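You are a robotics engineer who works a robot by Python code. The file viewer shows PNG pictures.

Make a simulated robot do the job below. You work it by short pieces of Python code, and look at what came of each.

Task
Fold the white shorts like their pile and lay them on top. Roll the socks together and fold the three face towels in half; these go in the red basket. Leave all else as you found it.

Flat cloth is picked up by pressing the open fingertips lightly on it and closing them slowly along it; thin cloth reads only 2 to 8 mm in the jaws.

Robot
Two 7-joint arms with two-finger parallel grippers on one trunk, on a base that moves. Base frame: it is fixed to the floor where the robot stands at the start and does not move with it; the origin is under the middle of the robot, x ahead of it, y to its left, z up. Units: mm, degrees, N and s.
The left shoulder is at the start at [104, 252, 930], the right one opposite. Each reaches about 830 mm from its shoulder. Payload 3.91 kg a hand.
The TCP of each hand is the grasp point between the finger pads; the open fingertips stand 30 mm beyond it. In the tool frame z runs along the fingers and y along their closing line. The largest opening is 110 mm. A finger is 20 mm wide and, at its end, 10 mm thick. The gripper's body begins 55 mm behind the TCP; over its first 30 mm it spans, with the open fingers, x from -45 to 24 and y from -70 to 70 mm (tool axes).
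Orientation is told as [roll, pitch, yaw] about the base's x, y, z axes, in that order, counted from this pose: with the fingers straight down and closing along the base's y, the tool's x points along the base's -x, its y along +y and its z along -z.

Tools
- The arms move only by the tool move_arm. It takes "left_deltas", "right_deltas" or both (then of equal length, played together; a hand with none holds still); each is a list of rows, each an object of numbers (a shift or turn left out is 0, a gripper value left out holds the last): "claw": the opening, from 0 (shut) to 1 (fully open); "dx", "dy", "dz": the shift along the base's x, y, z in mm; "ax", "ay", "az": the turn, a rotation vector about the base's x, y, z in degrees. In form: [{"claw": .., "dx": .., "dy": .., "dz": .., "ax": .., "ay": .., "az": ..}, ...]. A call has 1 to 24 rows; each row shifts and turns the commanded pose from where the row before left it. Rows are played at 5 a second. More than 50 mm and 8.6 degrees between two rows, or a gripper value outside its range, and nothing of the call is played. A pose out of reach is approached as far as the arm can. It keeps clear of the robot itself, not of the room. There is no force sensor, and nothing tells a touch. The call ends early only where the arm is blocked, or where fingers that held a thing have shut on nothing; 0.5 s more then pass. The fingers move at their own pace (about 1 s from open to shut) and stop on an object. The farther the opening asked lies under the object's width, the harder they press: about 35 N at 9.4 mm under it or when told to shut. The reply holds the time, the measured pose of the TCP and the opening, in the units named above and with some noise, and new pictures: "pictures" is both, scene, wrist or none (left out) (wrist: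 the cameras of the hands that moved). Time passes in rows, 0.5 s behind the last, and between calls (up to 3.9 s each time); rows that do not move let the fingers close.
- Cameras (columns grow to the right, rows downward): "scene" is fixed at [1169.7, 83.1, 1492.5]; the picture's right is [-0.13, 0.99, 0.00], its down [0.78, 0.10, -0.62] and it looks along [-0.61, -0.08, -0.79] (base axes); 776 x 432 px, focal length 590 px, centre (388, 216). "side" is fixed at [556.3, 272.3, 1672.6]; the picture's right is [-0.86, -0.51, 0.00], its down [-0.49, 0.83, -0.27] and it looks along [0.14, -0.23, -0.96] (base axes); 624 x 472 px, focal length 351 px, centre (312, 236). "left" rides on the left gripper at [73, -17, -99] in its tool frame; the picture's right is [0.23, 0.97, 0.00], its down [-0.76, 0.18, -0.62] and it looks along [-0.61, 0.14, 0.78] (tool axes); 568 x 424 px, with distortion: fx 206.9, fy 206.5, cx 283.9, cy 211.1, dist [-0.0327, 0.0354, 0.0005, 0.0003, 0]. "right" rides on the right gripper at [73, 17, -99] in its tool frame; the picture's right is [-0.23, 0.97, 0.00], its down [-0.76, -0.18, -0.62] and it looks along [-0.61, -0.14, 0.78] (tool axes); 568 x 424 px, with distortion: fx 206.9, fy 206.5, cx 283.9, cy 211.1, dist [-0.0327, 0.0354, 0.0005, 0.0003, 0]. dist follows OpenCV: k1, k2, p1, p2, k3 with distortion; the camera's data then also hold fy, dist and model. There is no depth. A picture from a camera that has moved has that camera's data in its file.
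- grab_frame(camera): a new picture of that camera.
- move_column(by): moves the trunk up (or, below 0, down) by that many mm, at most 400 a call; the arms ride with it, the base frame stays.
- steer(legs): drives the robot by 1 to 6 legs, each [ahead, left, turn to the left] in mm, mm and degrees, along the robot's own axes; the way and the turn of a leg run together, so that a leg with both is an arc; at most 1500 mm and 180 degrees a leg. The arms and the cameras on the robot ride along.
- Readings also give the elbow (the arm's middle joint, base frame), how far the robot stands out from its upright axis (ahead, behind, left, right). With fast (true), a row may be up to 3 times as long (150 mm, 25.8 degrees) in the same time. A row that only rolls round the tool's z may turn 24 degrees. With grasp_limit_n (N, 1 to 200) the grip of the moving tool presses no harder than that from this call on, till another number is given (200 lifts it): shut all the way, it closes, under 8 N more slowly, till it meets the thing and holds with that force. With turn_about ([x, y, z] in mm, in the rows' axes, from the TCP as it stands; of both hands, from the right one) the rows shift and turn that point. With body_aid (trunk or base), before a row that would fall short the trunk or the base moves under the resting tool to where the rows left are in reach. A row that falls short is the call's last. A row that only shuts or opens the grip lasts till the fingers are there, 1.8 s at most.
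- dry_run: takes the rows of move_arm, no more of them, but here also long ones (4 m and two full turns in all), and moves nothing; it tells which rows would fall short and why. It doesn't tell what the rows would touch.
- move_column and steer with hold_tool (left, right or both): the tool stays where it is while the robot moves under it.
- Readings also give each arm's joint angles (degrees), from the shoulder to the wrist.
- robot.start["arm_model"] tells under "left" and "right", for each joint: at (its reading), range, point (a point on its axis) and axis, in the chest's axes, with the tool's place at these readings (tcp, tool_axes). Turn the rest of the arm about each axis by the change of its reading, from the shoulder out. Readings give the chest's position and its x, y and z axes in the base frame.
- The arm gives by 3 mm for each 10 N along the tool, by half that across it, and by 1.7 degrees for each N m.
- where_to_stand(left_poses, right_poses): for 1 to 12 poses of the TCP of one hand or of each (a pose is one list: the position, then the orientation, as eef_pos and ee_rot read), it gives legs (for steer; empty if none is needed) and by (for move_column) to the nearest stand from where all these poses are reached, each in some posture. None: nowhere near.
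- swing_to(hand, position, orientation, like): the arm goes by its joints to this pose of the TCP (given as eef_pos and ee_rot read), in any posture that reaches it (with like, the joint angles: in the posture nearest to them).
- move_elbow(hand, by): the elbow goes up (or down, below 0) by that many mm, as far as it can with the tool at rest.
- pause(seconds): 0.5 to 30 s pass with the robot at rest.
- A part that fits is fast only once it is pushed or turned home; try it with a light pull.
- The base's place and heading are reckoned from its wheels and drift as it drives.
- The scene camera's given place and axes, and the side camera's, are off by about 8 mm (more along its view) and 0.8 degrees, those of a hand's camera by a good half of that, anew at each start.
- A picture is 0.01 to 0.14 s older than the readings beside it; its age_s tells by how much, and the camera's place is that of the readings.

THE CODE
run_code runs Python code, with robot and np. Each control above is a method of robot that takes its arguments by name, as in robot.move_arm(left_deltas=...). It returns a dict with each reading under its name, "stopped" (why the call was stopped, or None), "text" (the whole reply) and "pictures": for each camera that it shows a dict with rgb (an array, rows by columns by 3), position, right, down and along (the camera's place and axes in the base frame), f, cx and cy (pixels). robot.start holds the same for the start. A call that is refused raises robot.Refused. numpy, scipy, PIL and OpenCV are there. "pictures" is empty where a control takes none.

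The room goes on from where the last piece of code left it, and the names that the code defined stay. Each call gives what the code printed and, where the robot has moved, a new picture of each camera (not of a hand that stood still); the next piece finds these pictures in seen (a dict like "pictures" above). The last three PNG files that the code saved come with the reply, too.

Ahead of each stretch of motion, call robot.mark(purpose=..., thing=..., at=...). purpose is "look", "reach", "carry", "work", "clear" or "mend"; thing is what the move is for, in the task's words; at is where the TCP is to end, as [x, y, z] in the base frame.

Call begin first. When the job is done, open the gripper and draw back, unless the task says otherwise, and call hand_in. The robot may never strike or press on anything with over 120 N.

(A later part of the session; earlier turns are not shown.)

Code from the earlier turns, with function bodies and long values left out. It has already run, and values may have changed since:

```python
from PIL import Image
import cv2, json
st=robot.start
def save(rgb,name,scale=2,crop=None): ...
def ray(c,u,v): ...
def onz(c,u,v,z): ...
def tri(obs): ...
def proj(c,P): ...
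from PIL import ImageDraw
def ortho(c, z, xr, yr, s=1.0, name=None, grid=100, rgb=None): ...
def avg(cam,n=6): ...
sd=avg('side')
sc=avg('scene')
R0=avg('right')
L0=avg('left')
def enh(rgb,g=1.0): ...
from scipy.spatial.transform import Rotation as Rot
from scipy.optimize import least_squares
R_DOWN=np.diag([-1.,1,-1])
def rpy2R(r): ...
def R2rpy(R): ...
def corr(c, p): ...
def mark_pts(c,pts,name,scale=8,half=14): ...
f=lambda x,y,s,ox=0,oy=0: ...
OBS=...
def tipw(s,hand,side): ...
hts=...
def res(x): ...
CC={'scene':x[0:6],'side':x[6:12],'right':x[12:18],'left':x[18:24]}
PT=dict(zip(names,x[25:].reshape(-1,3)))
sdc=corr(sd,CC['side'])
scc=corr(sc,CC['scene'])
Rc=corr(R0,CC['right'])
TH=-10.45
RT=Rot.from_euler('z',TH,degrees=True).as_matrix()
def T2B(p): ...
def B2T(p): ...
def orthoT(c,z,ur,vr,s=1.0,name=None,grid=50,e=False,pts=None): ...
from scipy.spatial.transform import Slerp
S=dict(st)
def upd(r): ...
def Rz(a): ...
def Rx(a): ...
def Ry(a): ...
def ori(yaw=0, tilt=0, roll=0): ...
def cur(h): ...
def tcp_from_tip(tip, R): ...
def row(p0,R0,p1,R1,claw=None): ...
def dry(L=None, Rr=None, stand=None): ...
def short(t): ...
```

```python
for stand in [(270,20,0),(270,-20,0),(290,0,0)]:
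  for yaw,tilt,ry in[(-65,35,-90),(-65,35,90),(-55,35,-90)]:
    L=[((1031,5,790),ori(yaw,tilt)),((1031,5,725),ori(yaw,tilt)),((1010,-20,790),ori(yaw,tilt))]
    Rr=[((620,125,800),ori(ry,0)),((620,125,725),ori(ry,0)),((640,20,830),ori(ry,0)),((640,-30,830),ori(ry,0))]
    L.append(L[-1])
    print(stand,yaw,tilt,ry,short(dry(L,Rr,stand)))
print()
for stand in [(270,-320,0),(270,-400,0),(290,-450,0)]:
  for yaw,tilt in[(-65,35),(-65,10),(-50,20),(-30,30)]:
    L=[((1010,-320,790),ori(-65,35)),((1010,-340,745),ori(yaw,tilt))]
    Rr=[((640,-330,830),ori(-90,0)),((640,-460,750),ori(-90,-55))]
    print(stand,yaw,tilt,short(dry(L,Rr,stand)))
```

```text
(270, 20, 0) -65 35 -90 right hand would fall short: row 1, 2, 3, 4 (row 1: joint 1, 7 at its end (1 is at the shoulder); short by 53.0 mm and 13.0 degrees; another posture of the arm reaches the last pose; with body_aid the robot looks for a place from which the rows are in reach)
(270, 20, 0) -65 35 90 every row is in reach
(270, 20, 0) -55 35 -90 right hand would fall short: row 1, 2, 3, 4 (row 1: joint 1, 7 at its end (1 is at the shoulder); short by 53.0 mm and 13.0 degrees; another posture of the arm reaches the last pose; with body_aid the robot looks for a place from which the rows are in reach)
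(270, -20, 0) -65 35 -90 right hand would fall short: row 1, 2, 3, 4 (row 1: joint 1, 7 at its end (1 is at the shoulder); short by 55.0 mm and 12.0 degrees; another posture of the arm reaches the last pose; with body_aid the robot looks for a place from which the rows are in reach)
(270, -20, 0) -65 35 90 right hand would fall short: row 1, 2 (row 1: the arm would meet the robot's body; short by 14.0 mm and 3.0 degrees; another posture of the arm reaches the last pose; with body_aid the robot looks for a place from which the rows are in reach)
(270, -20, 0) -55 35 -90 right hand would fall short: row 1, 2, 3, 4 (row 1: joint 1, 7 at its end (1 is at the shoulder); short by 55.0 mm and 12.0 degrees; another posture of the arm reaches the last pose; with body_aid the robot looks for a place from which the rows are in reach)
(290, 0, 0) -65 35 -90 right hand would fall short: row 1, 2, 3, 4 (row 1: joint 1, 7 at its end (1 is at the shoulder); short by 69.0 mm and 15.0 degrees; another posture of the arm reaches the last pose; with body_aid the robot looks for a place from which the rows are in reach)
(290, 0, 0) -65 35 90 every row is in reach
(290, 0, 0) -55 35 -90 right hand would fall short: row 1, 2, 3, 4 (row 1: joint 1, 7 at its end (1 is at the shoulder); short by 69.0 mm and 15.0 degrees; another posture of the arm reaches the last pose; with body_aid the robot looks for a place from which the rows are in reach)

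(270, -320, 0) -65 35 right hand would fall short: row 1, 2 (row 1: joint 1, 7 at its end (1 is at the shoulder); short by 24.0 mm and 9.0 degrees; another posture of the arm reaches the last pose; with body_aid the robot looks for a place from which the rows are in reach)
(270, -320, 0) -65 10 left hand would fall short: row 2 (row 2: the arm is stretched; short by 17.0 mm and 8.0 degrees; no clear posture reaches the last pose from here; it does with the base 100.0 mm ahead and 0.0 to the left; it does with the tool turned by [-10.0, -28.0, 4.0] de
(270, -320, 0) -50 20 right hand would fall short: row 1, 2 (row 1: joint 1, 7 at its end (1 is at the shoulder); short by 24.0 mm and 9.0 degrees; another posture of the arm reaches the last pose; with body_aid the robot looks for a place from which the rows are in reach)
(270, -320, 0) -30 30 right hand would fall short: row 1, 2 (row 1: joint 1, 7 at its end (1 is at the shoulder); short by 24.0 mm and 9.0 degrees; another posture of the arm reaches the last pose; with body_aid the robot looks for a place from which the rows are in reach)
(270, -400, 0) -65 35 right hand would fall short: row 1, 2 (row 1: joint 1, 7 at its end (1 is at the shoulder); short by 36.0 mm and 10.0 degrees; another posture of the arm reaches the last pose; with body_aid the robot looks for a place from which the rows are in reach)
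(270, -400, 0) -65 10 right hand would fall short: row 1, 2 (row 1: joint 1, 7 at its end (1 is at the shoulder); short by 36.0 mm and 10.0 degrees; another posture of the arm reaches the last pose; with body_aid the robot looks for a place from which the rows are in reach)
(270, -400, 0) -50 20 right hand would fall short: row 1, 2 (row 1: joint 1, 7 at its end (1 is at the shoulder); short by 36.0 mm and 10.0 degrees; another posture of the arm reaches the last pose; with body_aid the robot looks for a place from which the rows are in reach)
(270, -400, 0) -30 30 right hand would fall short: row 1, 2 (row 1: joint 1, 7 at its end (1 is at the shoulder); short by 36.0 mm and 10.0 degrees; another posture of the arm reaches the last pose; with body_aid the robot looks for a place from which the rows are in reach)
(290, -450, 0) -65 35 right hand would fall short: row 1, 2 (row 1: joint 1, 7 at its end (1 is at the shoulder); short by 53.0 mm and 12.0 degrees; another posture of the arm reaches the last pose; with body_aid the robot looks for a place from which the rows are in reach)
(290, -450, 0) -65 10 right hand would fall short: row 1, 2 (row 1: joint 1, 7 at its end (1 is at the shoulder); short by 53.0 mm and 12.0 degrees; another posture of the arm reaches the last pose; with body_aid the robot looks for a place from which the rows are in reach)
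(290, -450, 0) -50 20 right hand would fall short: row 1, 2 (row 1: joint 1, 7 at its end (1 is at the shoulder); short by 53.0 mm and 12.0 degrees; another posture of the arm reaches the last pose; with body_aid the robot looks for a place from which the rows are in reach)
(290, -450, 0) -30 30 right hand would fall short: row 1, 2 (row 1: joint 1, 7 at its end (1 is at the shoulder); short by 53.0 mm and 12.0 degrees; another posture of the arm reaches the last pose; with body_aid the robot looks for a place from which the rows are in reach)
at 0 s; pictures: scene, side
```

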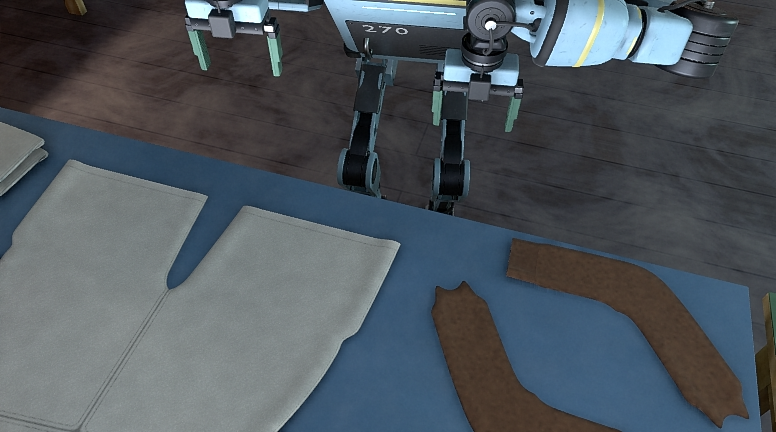

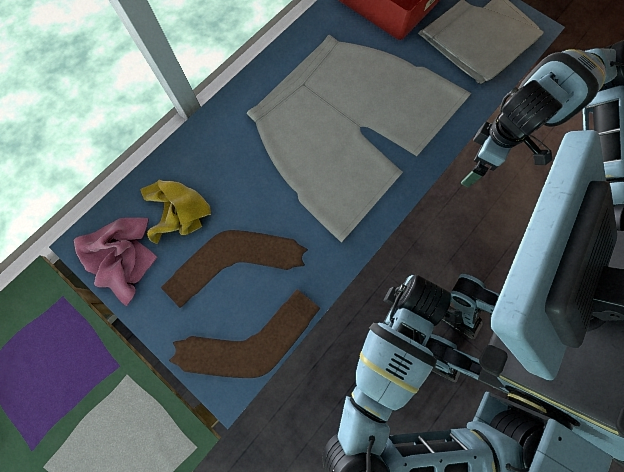

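```python
def leg_to(u,v,phi,frm=None):
    x,y,hd=frm or S['robot x, y, heading']
    tgt=T2B([u,v,0]);dth=TH+phi-hd
    d=Rz(-(hd+dth/2))@(tgt-np.array([x,y,0]));k=np.sinc(np.radians(dth)/2/np.pi)
    return [float(d[0]/k),float(d[1]/k),float(dth)]
def tipT(h):
    p,R=cur(h);t=p+30*R[:,2];t[2]-=abs(R[2,0])*10;return B2T(t)
def rep():
    x,y,hd=S['robot x, y, heading']
    print('t',S['time'],'stopped',S.get('stopped'),'base',B2T([x,y,0])[:2].round(1),round(hd-TH,2),'chest z',S['chest position'][2])
    for h in('left','right'):
        print(h,'tip',tipT(h).round(1),'rpyT',R2rpy(RT.T@cur(h)[1]).round(1),'w',S[h+'_width'],'q',np.round(S[h+'_joint angles']).astype(int).tolist(),'elbow',B2T(S[h+'_elbow']).round())
robot.mark(purpose='reach',thing='white shorts',at=T2B([620,125,755]).tolist())
lg=leg_to(285,5,0);print(lg)
r=upd(robot.steer(legs=[lg]));print(r['text']);rep()
```

```text
[283.4306274155676, -24.691382887078554, -10.35]
time: 2.3
left_eef_pos: [707.5, 10.6, 852.5]
left_ee_rot: [0.3, 0.5, -10.3]
left_width: 110.0
left_joint angles: [142.6, 38.7, -82.2, 125.2, 108.1, -97.2, 88.2]
left_elbow: [725.1, 314.0, 996.1]
right_eef_pos: [642.4, -370.3, 935.6]
right_ee_rot: [0.1, -0.5, -10.3]
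right_width: 110.0
right_joint angles: [158.0, 57.2, -85.1, 121.7, 118.6, -105.2, 69.3]
right_elbow: [468.0, -606.9, 1029.9]
trunk travel left (down, up): [-190.0, 324.0]
robot x, y, heading: [278.4, -49.6, -10.0]
stands out: [470.0, 320.0, 500.0, 580.0]
chest position: [367.0, -65.8, 942.7]
chest axes: [[0.7588, -0.1356, -0.6371], [0.176, 0.9844, 0.0], [0.6271, -0.1121, 0.7708]]
t 2.3 stopped None base [282.8   1.7] 0.45 chest z 942.7
left tip [693.6 138.9 822.4] rpyT [0.3 0.5 0.1] w 110.0 q [143, 39, -82, 125, 108, -97, 88] elbow [656. 440. 996.]
right tip [ 699.2 -247.6  905.5] rpyT [ 0.1 -0.5  0.1] w 110.0 q [158, 57, -85, 122, 119, -105, 69] elbow [ 570. -512. 1030.]
at 2 s; pictures: scene, right, left, side
```

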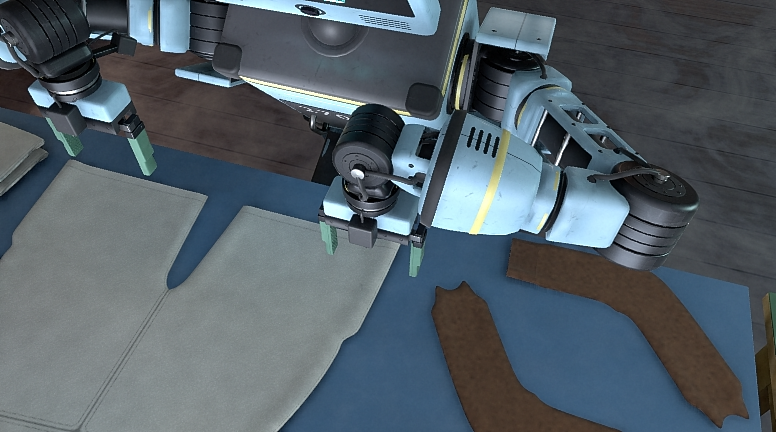

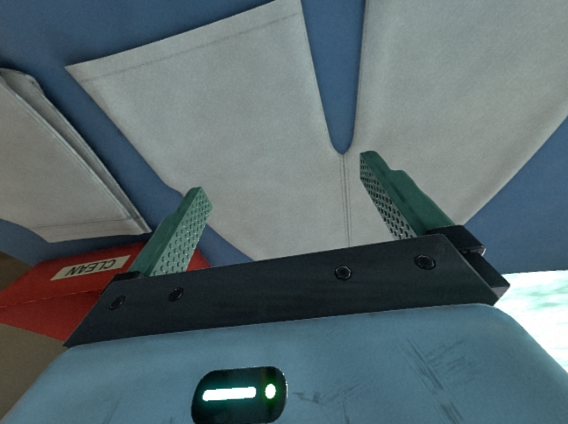

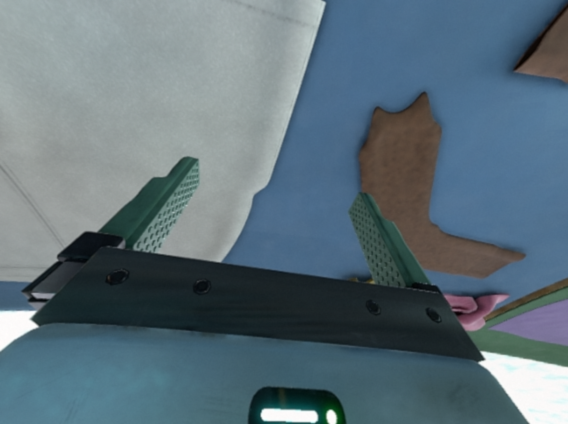

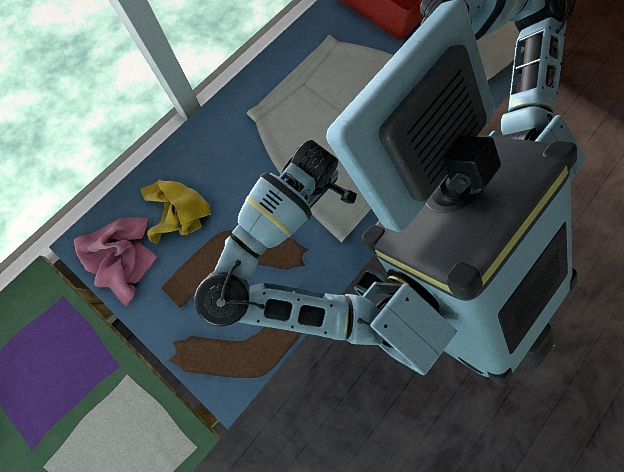

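```python
R1=avg('right',4);L1=avg('left',4);sc1=avg('scene',4);S1=dict(S)
def tool_pts(s,h,loc):
    R=rpy2R(s[h+'_ee_rot']);return np.array(s[h+'_eef_pos'])+np.asarray(loc,float)@R.T
tips=[(10,-55,30),(-10,-55,30),(10,-65,30),(10,55,30),(-10,55,30),(10,65,30)]
a=[tuple(proj(corr(R1,CC['right']),p)) for p in tool_pts(S,'right',tips)]+[tuple(proj(corr(R1,CC['right']),PT['hemR_out']))]
b=[tuple(proj(corr(L1,CC['left']),p)) for p in tool_pts(S,'left',tips)]+[tuple(proj(corr(L1,CC['left']),PT['hemL_out']))]
mark_pts(R1,a+[tuple(proj(corr(R1,CC['right']),PT[n])) for n in('crotch','hemR_in')],'a.png')
mark_pts(L1,b+[tuple(proj(corr(L1,CC['left']),PT[n])) for n in('toeB1','toeB2','cuffA2','seam')],'b.png')
c=[tuple(proj(scc,tipw(S,h,s))) for h in('right','left') for s in(-1,1)]
mark_pts(sc1,c,'c.png')
print(np.round(a,1),np.round(b,1),np.round(c,1))
```

```text
[[205.  186.6]
 [216.6 207.7]
 [192.7 189.2]
 [359.6 154.3]
 [359.8 180.4]
 [375.4 151.1]
 [ 60.   62.5]] [[207.9 150.9]
 [207.7 176.4]
 [192.7 147.7]
 [358.1 183.2]
 [347.2 204. ]
 [370.2 185.8]
 [319.4   1.5]] [[ 76.8 155. ]
 [150.9 173.3]
 [336.3 252.6]
 [417.9 273.5]]
at 2 s; pictures: a.png, b.png, c.png
```

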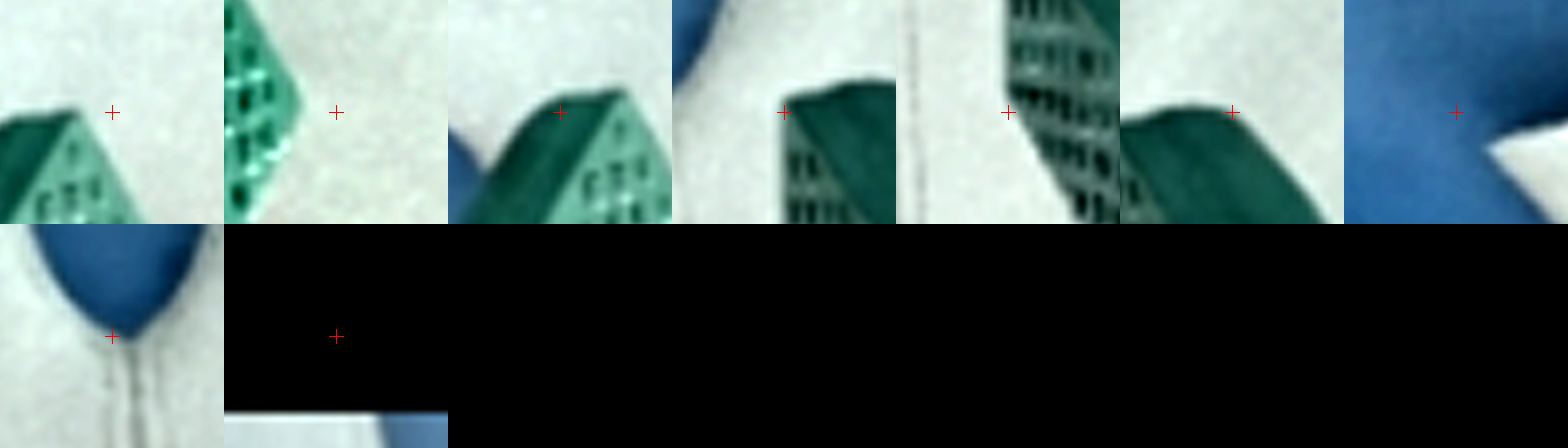

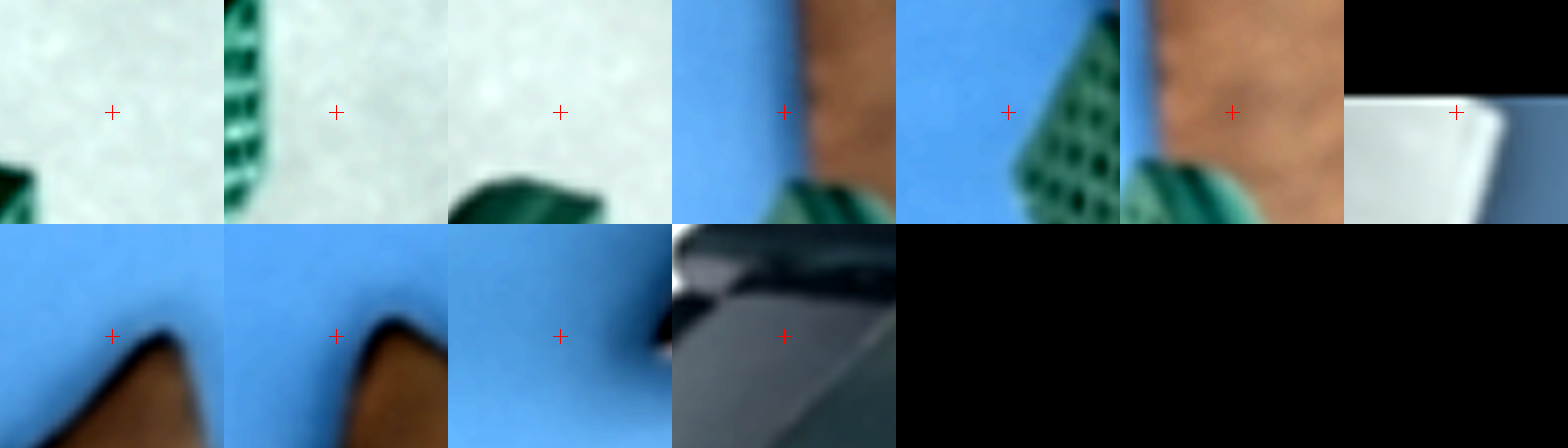

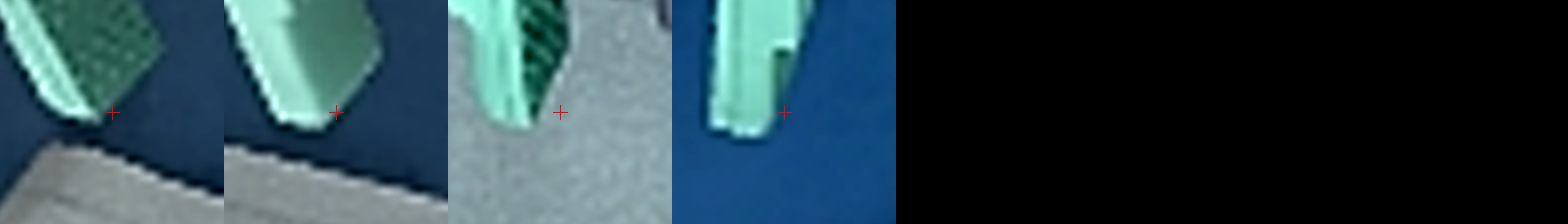

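```python
CN=['scene','side','right','left']
FR={'sc':(sc,'scene',0),'sd':(sd,'side',0),'R':(R0,'right',0),'L':(L0,'left',0),'R1':(R1,'right',1),'L1':(L1,'left',1),'sc1':(sc1,'scene',1)}
pr=lambda c,h,n:proj(corr(c,CC[h]),PT[n])
OBS['hemR_out']['R1']=tuple(pr(R1,'right','hemR_out')+[3.8,4.5]);OBS['crotch']['R1']=tuple(pr(R1,'right','crotch')+[2.6,0.5])
OBS['hemL_out']['L1']=tuple(pr(L1,'left','hemL_out')+[6,0.8]);OBS['toeB1']['L1']=tuple(pr(L1,'left','toeB1')+[6.6,-0.9]);OBS['toeB2']['L1']=tuple(pr(L1,'left','toeB2')+[6.8,-2.3])
OBS['cuffA2']['L1']=tuple(pr(L1,'left','cuffA2')+[11.7,1.2])
OBS['cuffB1']={'sd':f(403,718,2.5),'L1':(526,255)};OBS['cuffB2']={'sd':f(450,770,2.5),'L1':(487,277)}
hts['cuffB1']=(4,3);hts['cuffB2']=(4,3)
OBS['cuffB1'],OBS['cuffB2']={'sd':f(450,770,2.5),'L1':(526,255)},{'sd':f(403,718,2.5),'L1':(487,277)}
PADS=[('R1','right',(10,-55,30),(200.7,186.3)),('R1','right',(-10,-55,30),(212.3,206.6)),('R1','right',(10,55,30),(359.4,153)),('R1','right',(-10,55,30),(359.5,178.9)),
('L1','left',(10,-55,30),(198.2,158.4)),('L1','left',(-10,-55,30),(198.7,183.9)),('L1','left',(10,55,30),(358.9,191.5)),('L1','left',(-10,55,30),(347.5,211))]
TIPS=[('sc',st,'right',(-10,-60,30),f(178,280,4,160)),('sc',st,'right',(-10,60,30),f(467,304,4,160)),('sc',st,'left',(-10,-60,30),f(1105,501,4,160)),('sc',st,'left',(-10,60,30),f(1392,527,4,160)),
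('sd',st,'right',(0,60,30),f(578,257,4,320,120)),
('sc1',S1,'right',(-10,-55,30),(75.3,156.2)),('sc1',S1,'right',(10,-55,30),(83.1,146.5)),('sc1',S1,'right',(-10,55,30),(143.4,174.3)),
('sc1',S1,'left',(-10,-55,30),(332.1,254.4)),('sc1',S1,'left',(10,-55,30),(337.6,244.1)),('sc1',S1,'left',(-10,55,30),(408.6,275.2))]
def drift_pt(P,d,c0):
    # told -> world
    return (np.asarray(P)-c0)@Rz(d[2]).T+c0+np.array([d[0],d[1],0])
def drift_cam(c,d,c0,off=0):
    e=dict(c);e['position']=drift_pt(c['position']+off,d,c0)
    for k in('right','down','along'):e[k]=Rz(d[2])@c[k]
    return e
c1=np.array([*S1['robot x, y, heading'][:2],0])
names=list(OBS)
def res(x,verbose=False):
    r=[];cc={c:x[6*i:6*i+6] for i,c in enumerate(CN)}
    for c in CN:
        s=1 if c in('scene','side') else .6
        r+=list(cc[c][:3]/(np.array([5,5,10])*s))+list(cc[c][3:]/(0.55*s))
    zt=x[24];d1=x[25:28];off={'right':x[28:31],'left':x[31:34]};P=x[34:].reshape(-1,3)
    r+=list(d1/[6,6,.5])+list(x[28:34]/2.2)
    C={}
    for k,(c,n,s) in FR.items():
        e=corr(c,cc[n])
        if n in off:e=drift_cam(e,d1*s,c1,off[n])
        C[k]=e
    for n,p in zip(names,P):
        for c,uv in OBS[n].items():
            e=proj(C[c],p)-uv;r+=list(e/0.8)
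            if verbose and np.abs(e).max()>1.5:print(n,c,e.round(1))
        if n in hts: r.append((p[2]-zt-hts[n][0])/hts[n][1])
    for k,h,loc,uv in PADS:
        e=proj(corr(FR[k][0],cc[h]),tool_pts(S1,h,loc))-uv;r+=list(e/0.7)
        if verbose:print('pad',h,e.round(1))
    for k,s,h,loc,uv in TIPS:
        e=proj(C[k],drift_pt(tool_pts(s,h,loc)+off[h],d1*FR[k][2],c1))-uv;r+=list(e/1.)
        if verbose:print('tip',k,h,e.round(1))
    return np.array(r)
p0=[PT.get(n,np.array([930,390,725.])) for n in names]
sol=least_squares(res,np.r_[np.concatenate([CC[c] for c in CN]),722,np.zeros(9),np.ravel(p0)]);x=sol.x;res(x,True)
print(sol.cost,x[:24].reshape(4,6).round(2),x[24],x[25:34].round(2));print('sd z',np.sqrt(np.linalg.inv(sol.jac.T@sol.jac)[24,24]))
for n,p in zip(names,x[34:].reshape(-1,3)): print(n,B2T(p).round(0))
```

```text
cuffB2 sd [0.7 2.2]
pad right [-0.1 -0.6]
pad right [0.4 0.8]
pad right [-0.1 -0.5]
pad right [-0.   0.5]
pad left [ 0.5 -0.9]
pad left [ 0.6 -0. ]
pad left [-0.1 -0.6]
pad left [-0.4  1.2]
tip sc right [ 0.3 -0.2]
tip sc right [ 0.  -0.2]
tip sc left [-0.1 -0.3]
tip sc left [-0.1 -0.7]
tip sd right [ 0.7 -0.1]
tip sc1 right [-0.4  0.1]
tip sc1 right [0.6 0.5]
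tip sc1 right [-0.7 -0.4]
tip sc1 left [0.1 0.4]
tip sc1 left [-0.3 -0.3]
tip sc1 left [-1.  -0.1]
41.189923841920866 [[-2.   -3.24 -6.74  0.79  0.33 -0.03]
 [-0.33  5.48  4.13 -0.79  0.07  0.02]
 [ 4.48 -1.28  2.97 -0.17 -0.16 -0.25]
 [ 2.89 -7.06  2.84 -0.47 -0.11 -0.17]] 718.3756154255915 [-0.59 -0.52 -0.5  -0.08  1.57 -3.07  0.76 -2.01  2.9 ]
sd z 2.1604113496346855
hemL_out [587. 144. 724.]
hemL_in [ 587. -136.  723.]
hemR_in [ 587. -206.  723.]
hemR_out [ 589. -486.  727.]
crotch [ 774. -171.  723.]
cuffA1 [516. 317. 721.]
cuffA2 [594. 320. 724.]
tcorner [496. 684. 718.]
toeB1 [622. 258. 721.]
toeB2 [644. 220. 722.]
toeA1 [718. 668. 721.]
toeA2 [745. 631. 724.]
seam [1001. -170.  724.]
gcorner [497. 716. 717.]
wt1 [522. 760. 719.]
cuffB1 [794. 560. 726.]
cuffB2 [864. 558. 726.]
at 2 s; pictures: none, as the robot has not moved
```

```python
from scipy.interpolate import PchipInterpolator
CC={c:x[6*i:6*i+6].copy() for i,c in enumerate(CN)};ZT=float(x[24]);PT=dict(zip(names,x[34:].reshape(-1,3)))
DR={'d':x[25:28].copy(),'c':c1.copy()};OFF={'right':x[28:31].copy(),'left':x[31:34].copy()}
def told2w(P): return drift_pt(P,DR['d'],DR['c'])
def w2told(P): return (np.asarray(P)-DR['c']-np.array([DR['d'][0],DR['d'][1],0]))@Rz(DR['d'][2])+DR['c']
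def cam(c,n):
    e=corr(c,CC[n])
    return drift_cam(e,DR['d'],DR['c'],OFF[n]) if n in OFF else e
def pose_w(h,p=None,R=None):
    # told tcp pose -> (tip, R) in table axes
    if p is None:p,R=cur(h)
    p=told2w(p+OFF[h]);R=Rz(DR['d'][2])@R;t=p+30*R[:,2];t[2]-=abs(R[2,0])*10
    return B2T(t),RT.T@R
def pose_told(h,tip,R):
    return w2told(T2B(tcp_from_tip(tip,R)))-OFF[h],Rz(-DR['d'][2])@RT@R
CMD={};CLAW={'left':110.,'right':110.}
def sync(*hs):
    for h in hs or('left','right'):CMD[h]=cur(h)
sync()
def base_w():
    x,y,hd=S['robot x, y, heading'];return (*B2T(told2w([x,y,0]))[:2],hd+DR['d'][2]-TH)
def rep():
    print('t',S['time'],'stopped',S.get('stopped'),'base',np.round(base_w(),1),'chest z',S['chest position'][2])
    for h in('left','right'):
        t,R=pose_w(h);tc,_=pose_w(h,*CMD[h])
        print(h,'tip',t.round(1),'meas-cmd',(t-tc).round(1),'rpy',R2rpy(R).round(1),'w',S[h+'_width'],'q',np.round(S[h+'_joint angles']).astype(int).tolist(),'elb',B2T(S[h+'_elbow']).round())
def plan(L=None,R=None,v=42,w=7.5,n=None):
    # L,R: lists of (tip,Rot,opening mm); equal length; None entries hold
    W={h:list(x) for h,x in(('left',L),('right',R)) if x}
    K={}
    for h,ws in W.items():
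        t0,R0_=pose_w(h,*CMD[h]);k=[(t0,R0_,CLAW[h])]
        for q in ws:
            q=(None,None,None) if q is None else tuple(q)+(None,)*(3-len(q))
            k.append((k[-1][0] if q[0] is None else np.array(q[0],float),k[-1][1] if q[1] is None else q[1],k[-1][2] if q[2] is None else q[2]))
        K[h]=k
    m=len(next(iter(K.values())))-1
    vs=v if hasattr(v,'__len__') else [v]*m
    ns=[]
    for i in range(m):
        need=1
        for h,k in K.items():
            need=max(need,np.linalg.norm(tcp_from_tip(*k[i+1][:2])-tcp_from_tip(*k[i][:2]))/vs[i],np.degrees(Rot.from_matrix(k[i+1][1]@k[i][1].T).magnitude())/w)
        ns.append(max(int(np.ceil(need-1e-6)),(n[i] or 1) if n else 1))
    for it in range(40):
        ts=np.r_[0,np.cumsum(ns)];tt=np.arange(1,ts[-1]+1);out={};bad=None
        for h,k in K.items():
            P=PchipInterpolator(ts,np.array([q[0] for q in k]))(tt)
            Rs=Slerp(ts,Rot.from_matrix([q[1] for q in k]))(tt).as_matrix()
            cl=np.interp(tt,ts,[q[2] for q in k]);p,Q=CMD[h];rows=[];ps=[]
            for j in range(len(tt)):
                p1,Q1=pose_told(h,P[j],Rs[j]);rows.append(row(p,Q,p1,Q1,cl[j]/110))
                if np.linalg.norm(p1-p)>49:bad=int(np.searchsorted(ts,tt[j])-1)
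                p,Q=p1,Q1;ps.append((p,Q,cl[j]))
            out[h]=(rows,ps)
        if bad is None:return out
        ns[bad]+=1
def check(pl):
    N=len(next(iter(pl.values()))[0]);idx=list(range(N)) if N<=24 else sorted(set(np.linspace(0,N-1,24).round().astype(int)))
    kw={}
    for h,(rows,ps) in pl.items():
        p,Q=CMD[h];rr=[]
        for j in idx: rr.append(row(p,Q,ps[j][0],ps[j][1],ps[j][2]/110));p,Q=ps[j][:2]
        kw[h+'_deltas']=rr
    return N,robot.dry_run(**kw)['text']
def play(pl,force=False,**kw):
    if not force:
        N,t=check(pl)
        if 'every row is in reach' not in t: print('NOT PLAYED',N,t);return False
    N=len(next(iter(pl.values()))[0]);k=int(np.ceil(N/24));cuts=np.linspace(0,N,k+1).round().astype(int)
    for a,b in zip(cuts[:-1],cuts[1:]):
        r=upd(robot.move_arm(**{h+'_deltas':pl[h][0][a:b] for h in pl},**kw))
        for h in pl:CMD[h]=pl[h][1][b-1][:2];CLAW[h]=float(pl[h][1][b-1][2])
        if r['stopped']:
            print('STOPPED',r['stopped']);sync(*pl);return False
    return True
def mk(purpose,thing,tip): robot.mark(purpose=purpose,thing=thing,at=[float(a) for a in w2told(T2B(np.array(tip,float)+[0,0,30]))])
def go(L=None,R=None,v=42,w=7.5,n=None,force=False,**kw): return play(plan(L,R,v,w,n),force,**kw)
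OL=ori(-65,35);ORt=ori(90,0)
pl=plan(L=[((900,90,815),ori(-35,20),80),((1031,6,750),OL,50)],R=[((665,-110,860),ori(45,0),80),((622,128,750),ORt,50)])
print(check(pl))
mk('reach','white shorts',(622,128,720))
play(pl);rep()
```

```text
(14, 'every row is in reach')
t 5.6 stopped None base [282.7   1.   -0. ] chest z 945.5
left tip [1030.7    4.9  750.5] meas-cmd [-0.3 -1.1  0.5] rpy [ -0.1 -35.1 -64.9] w 50.0 q [123, 12, -75, 51, 93, -66, -29] elb [717. 294. 904.]
right tip [621.7 127.7 750.1] meas-cmd [-0.3 -0.3  0.1] rpy [-0.1  0.3 90.1] w 50.0 q [139, -9, -90, 102, 99, -86, 21] elb [ 708. -165.  989.]
at 6 s; pictures: scene, right, left, side
```

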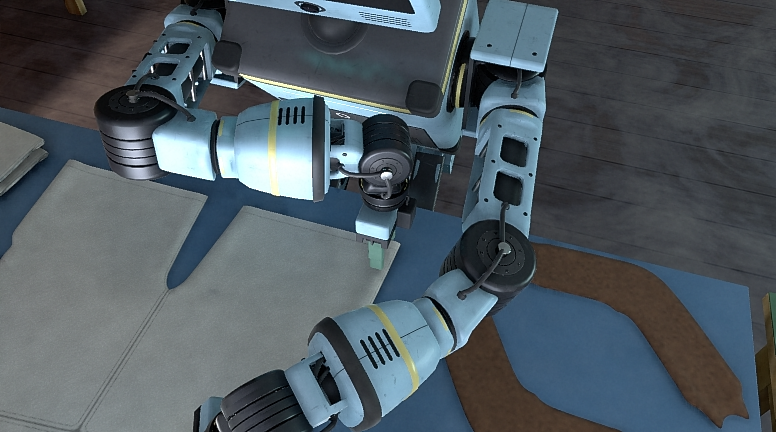

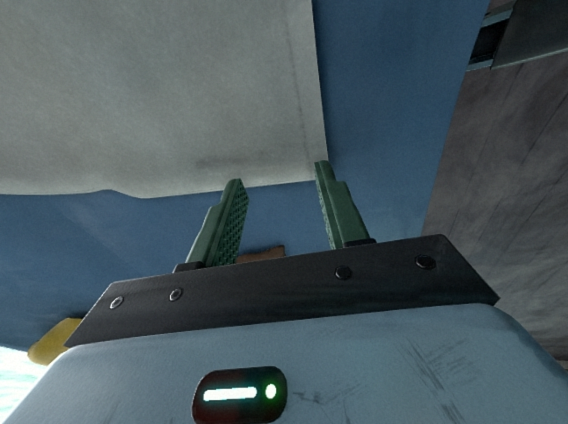

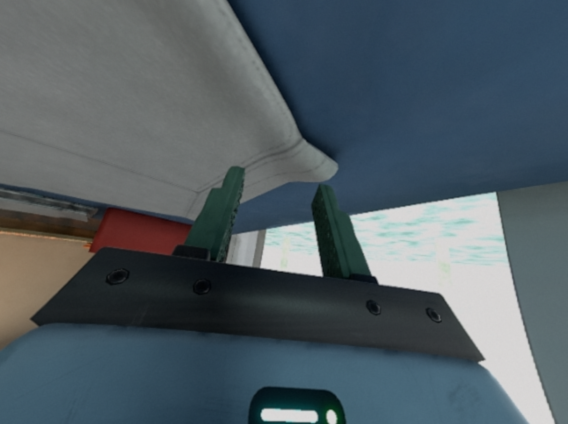

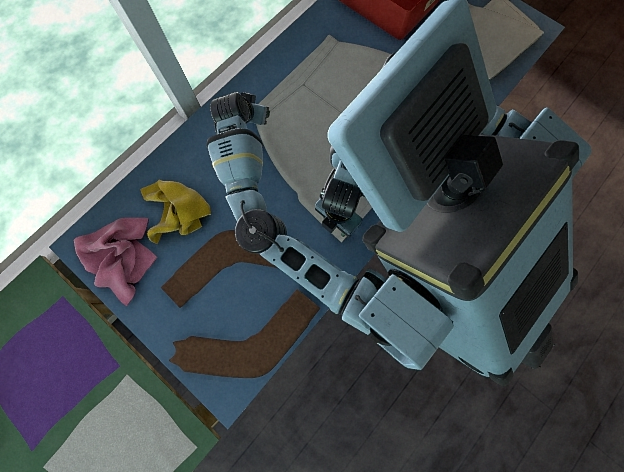

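```python
def fing(tip,R,wd):
    ps=[]
    for s in(-1,1):
        for a,b in((10,0),(10,10),(-10,10),(-10,0)):
            q=np.array(tip)+R@np.array([a,s*(wd/2+b),0]);ps.append(q)
    return ps
def view(n,z,ur,vr,s,name,pts=None,k=1,grid=25,c=None):
    c=cam(c or(avg(n,k) if k>1 else robot.grab_frame(camera=n)['pictures'][n]),n)
    return orthoT(c,z,ur,vr,s,name,grid=grid,e=True,pts=pts)
view('right',725,(540,800),(0,220),3.5,'a.png',fing((622,128,0),ORt,50),k=3)
view('left',725,(900,1120),(-120,120),3.5,'b.png',fing((1031,6,0),OL,50),k=3)
save(enh(avg('left',3)['rgb'][0:280,100:440]),'c.png',4)
```

```text
at 6 s; pictures: a.png, b.png, c.png
```

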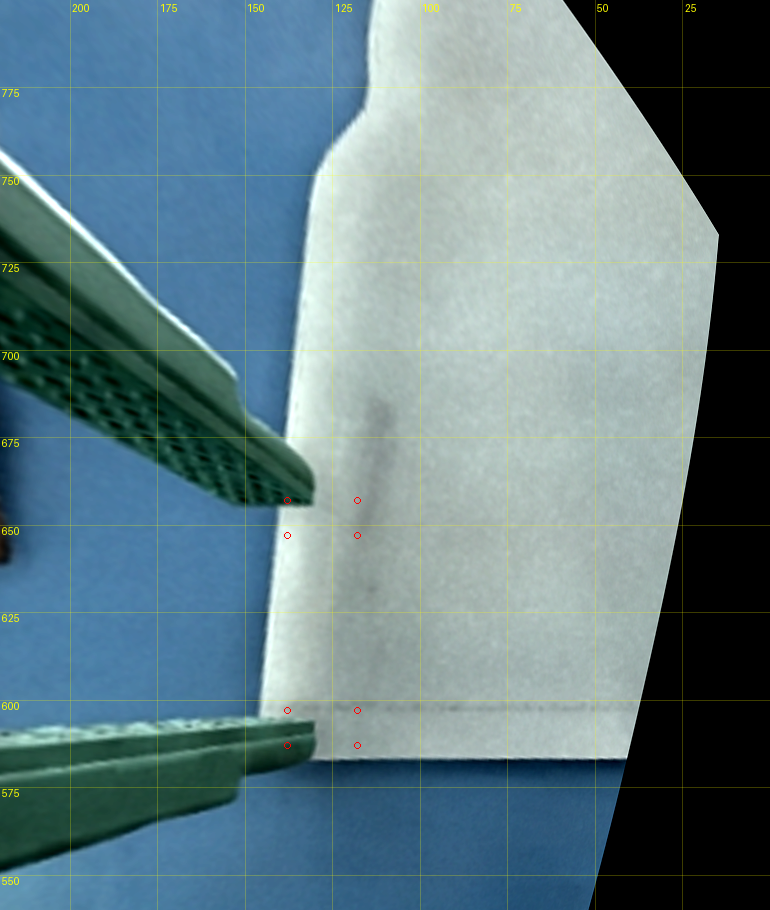

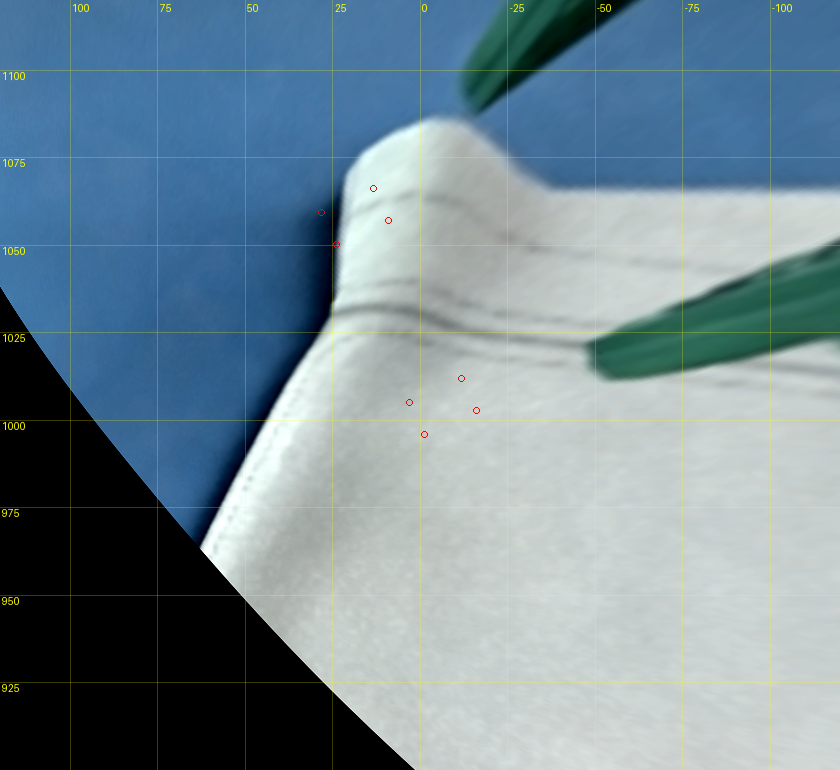

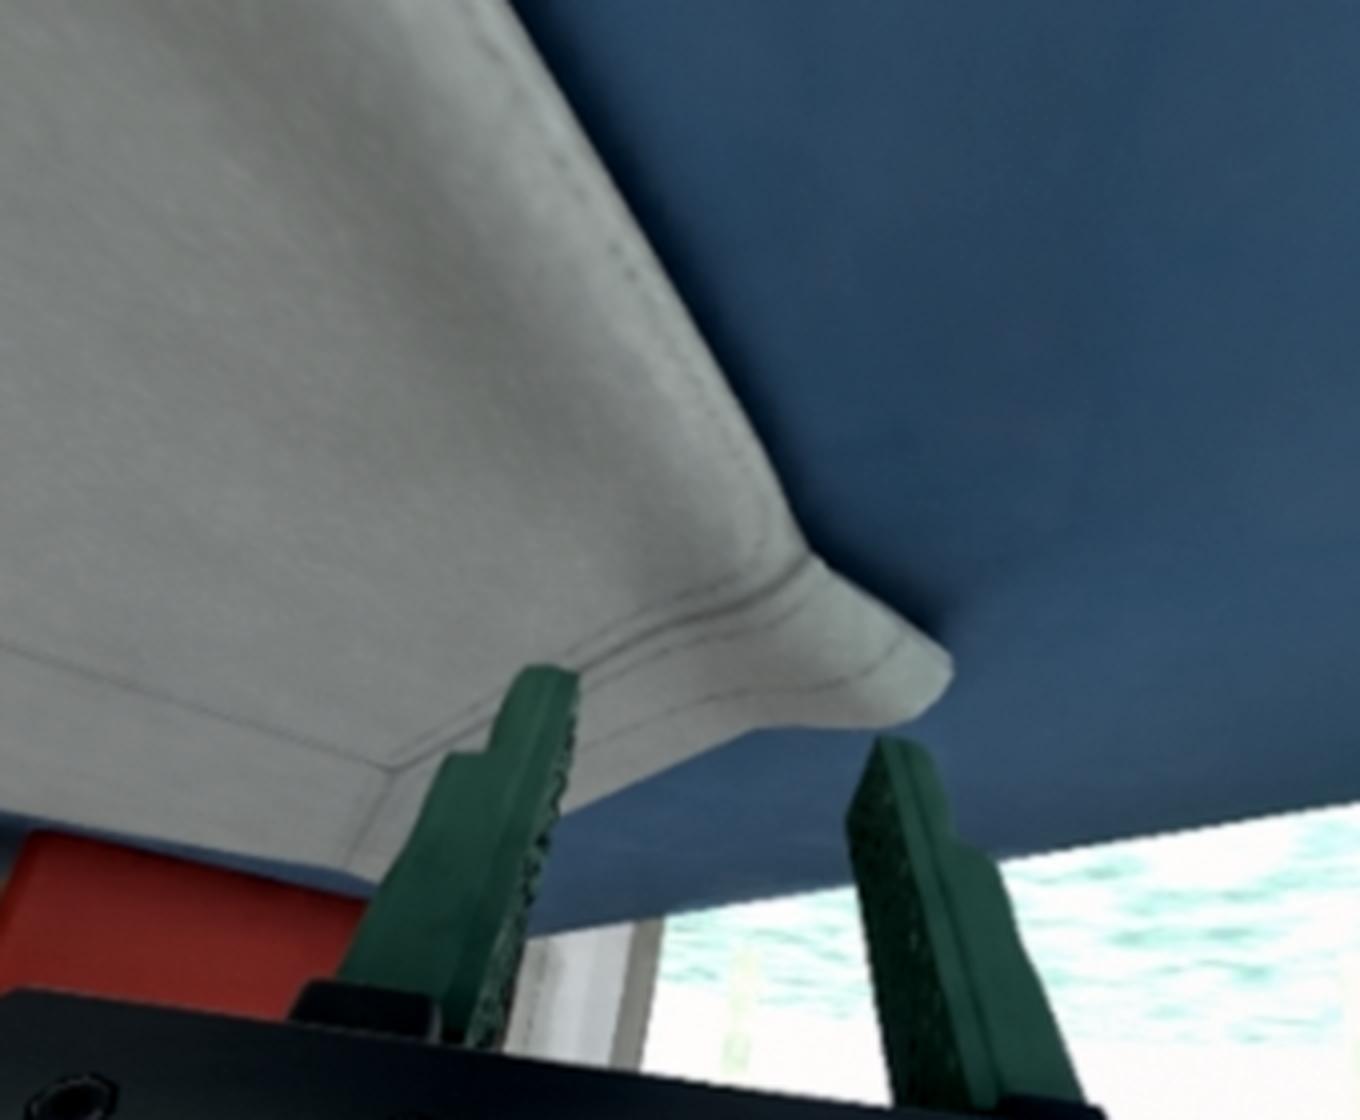

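```python
go(L=[((1030,-5,728),OL,50),((1030,-5,716.5),OL,50)],R=[((623,128,728),ORt,50),((623,128,716.5),ORt,50)],v=[14,5]);rep()
save(enh(avg('left',2)['rgb'][60:280,140:420]),'a.png',4);save(enh(avg('right',2)['rgb'][60:280,140:420]),'b.png',4)
```

```text
t 6.8 stopped None base [282.7   1.1  -0. ] chest z 945.6
left tip [1030.4   -5.6  723.5] meas-cmd [ 0.4 -0.6  7. ] rpy [  0.7 -35.5 -65.2] w 50.0 q [120, 10, -75, 51, 91, -62, -29] elb [716. 287. 889.]
right tip [623.2 127.8 722.7] meas-cmd [ 0.2 -0.2  6.2] rpy [ 0.1  0.1 90. ] w 49.8 q [137, -9, -93, 103, 96, -84, 21] elb [ 710. -165.  972.]
at 7 s; pictures: scene, right, left, side, a.png, b.png
```

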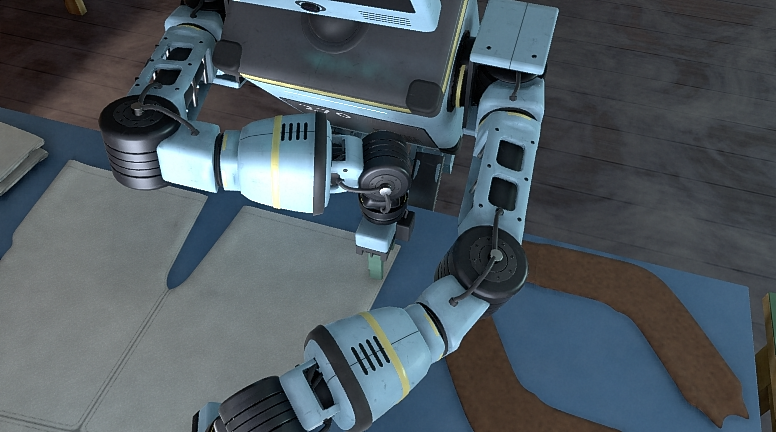

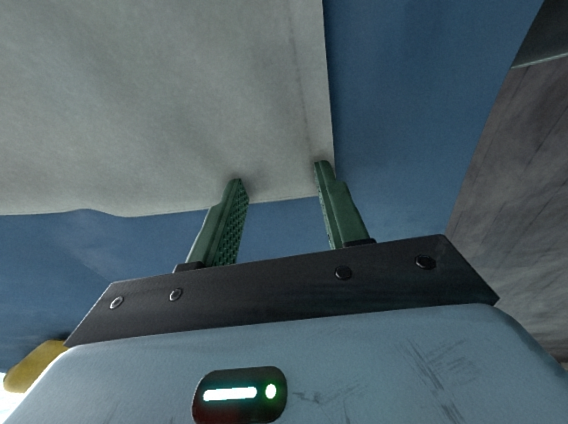

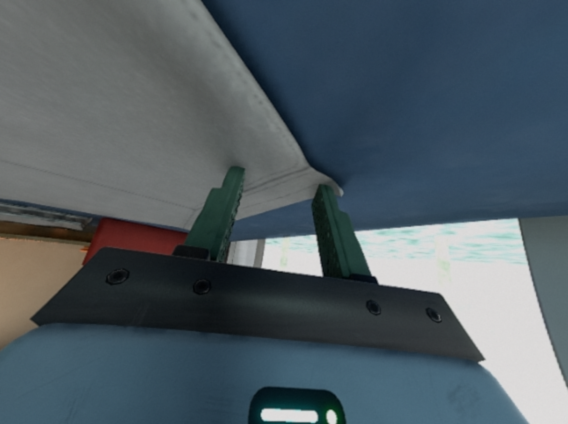

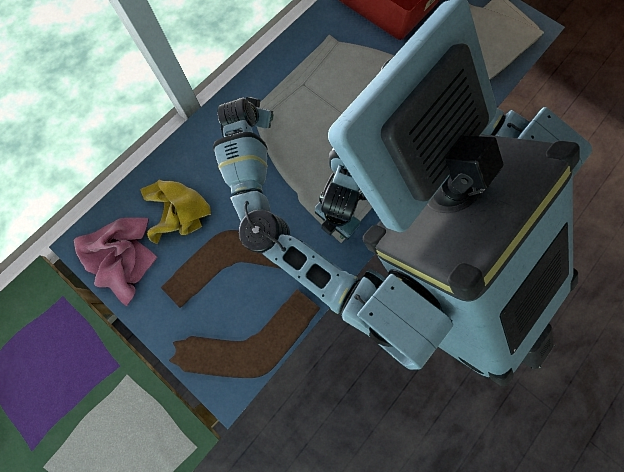

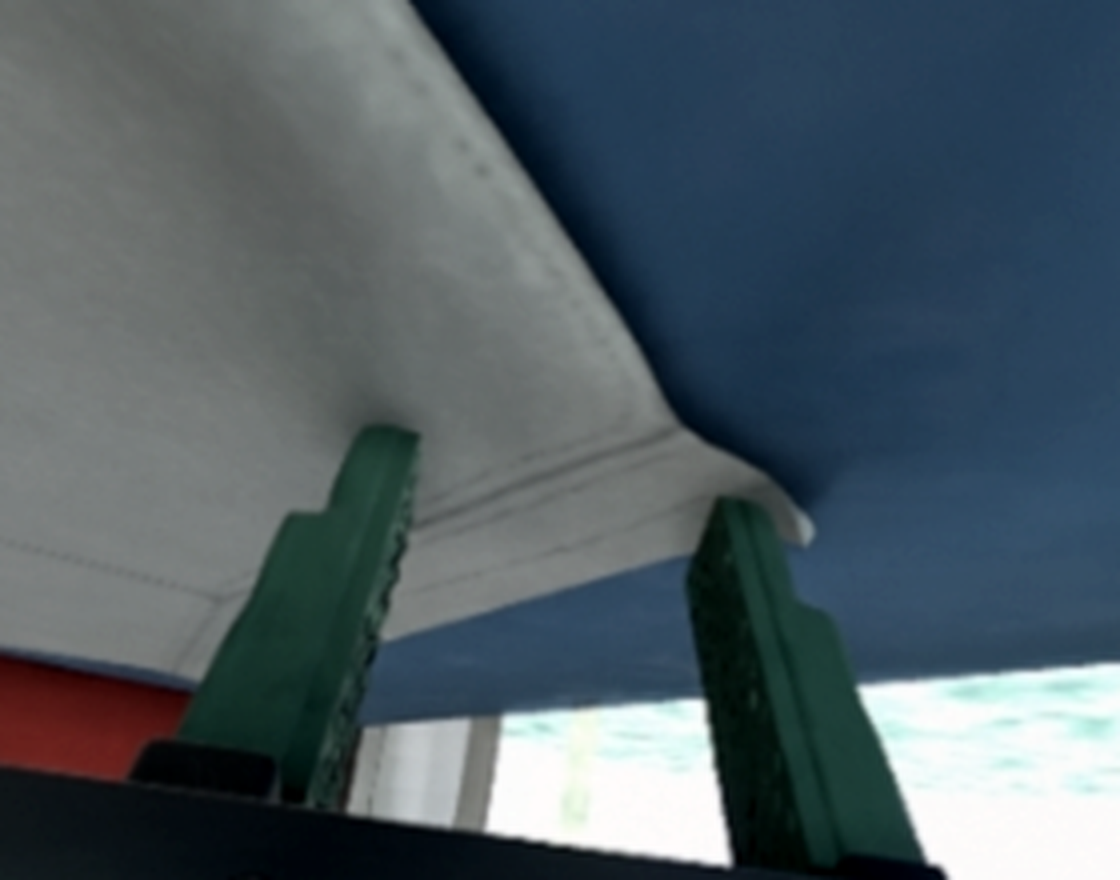

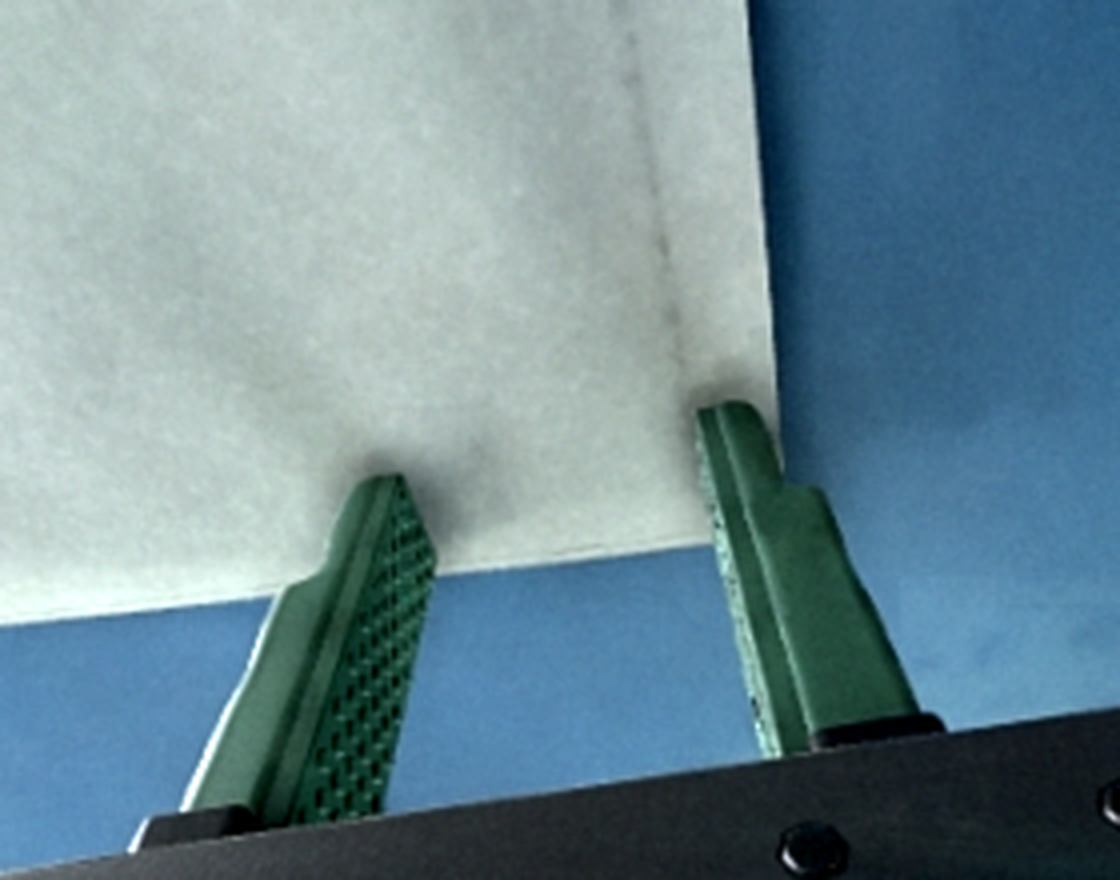

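```python
yl=OL[:,1];print(yl)
pL=np.array([1030,-5,720.5]);pR=np.array([623,128,720.3])
go(L=[(pL-3*yl,OL,50),(pL-18*yl,OL,14),(pL-20*yl,OL,0),None],R=[(pR+[3,0,0],ORt,50),(pR+[18,0,0],ORt,14),(pR+[20,0,0],ORt,0),None],n=[1,5,1,2]);rep()
save(enh(avg('left',2)['rgb'][60:280,140:420]),'a.png',4);save(enh(avg('right',2)['rgb'][60:280,140:420]),'b.png',4)
```

```text
[0.90630779 0.42261826 0.        ]
t 8.7 stopped None base [282.7   1.1  -0. ] chest z 945.5
left tip [1013.2  -14.2  724. ] meas-cmd [ 1.3 -0.7  3.5] rpy [  0.1 -35.4 -64.9] w 5.8 q [120, 12, -76, 58, 89, -62, -24] elb [715. 298. 886.]
right tip [641.9 128.3 723.3] meas-cmd [-1.1  0.3  3. ] rpy [ 0.2  0.2 90.2] w 5.6 q [136, -9, -93, 100, 96, -85, 18] elb [ 712. -169.  970.]
at 9 s; pictures: scene, right, left, side, a.png, b.png
```

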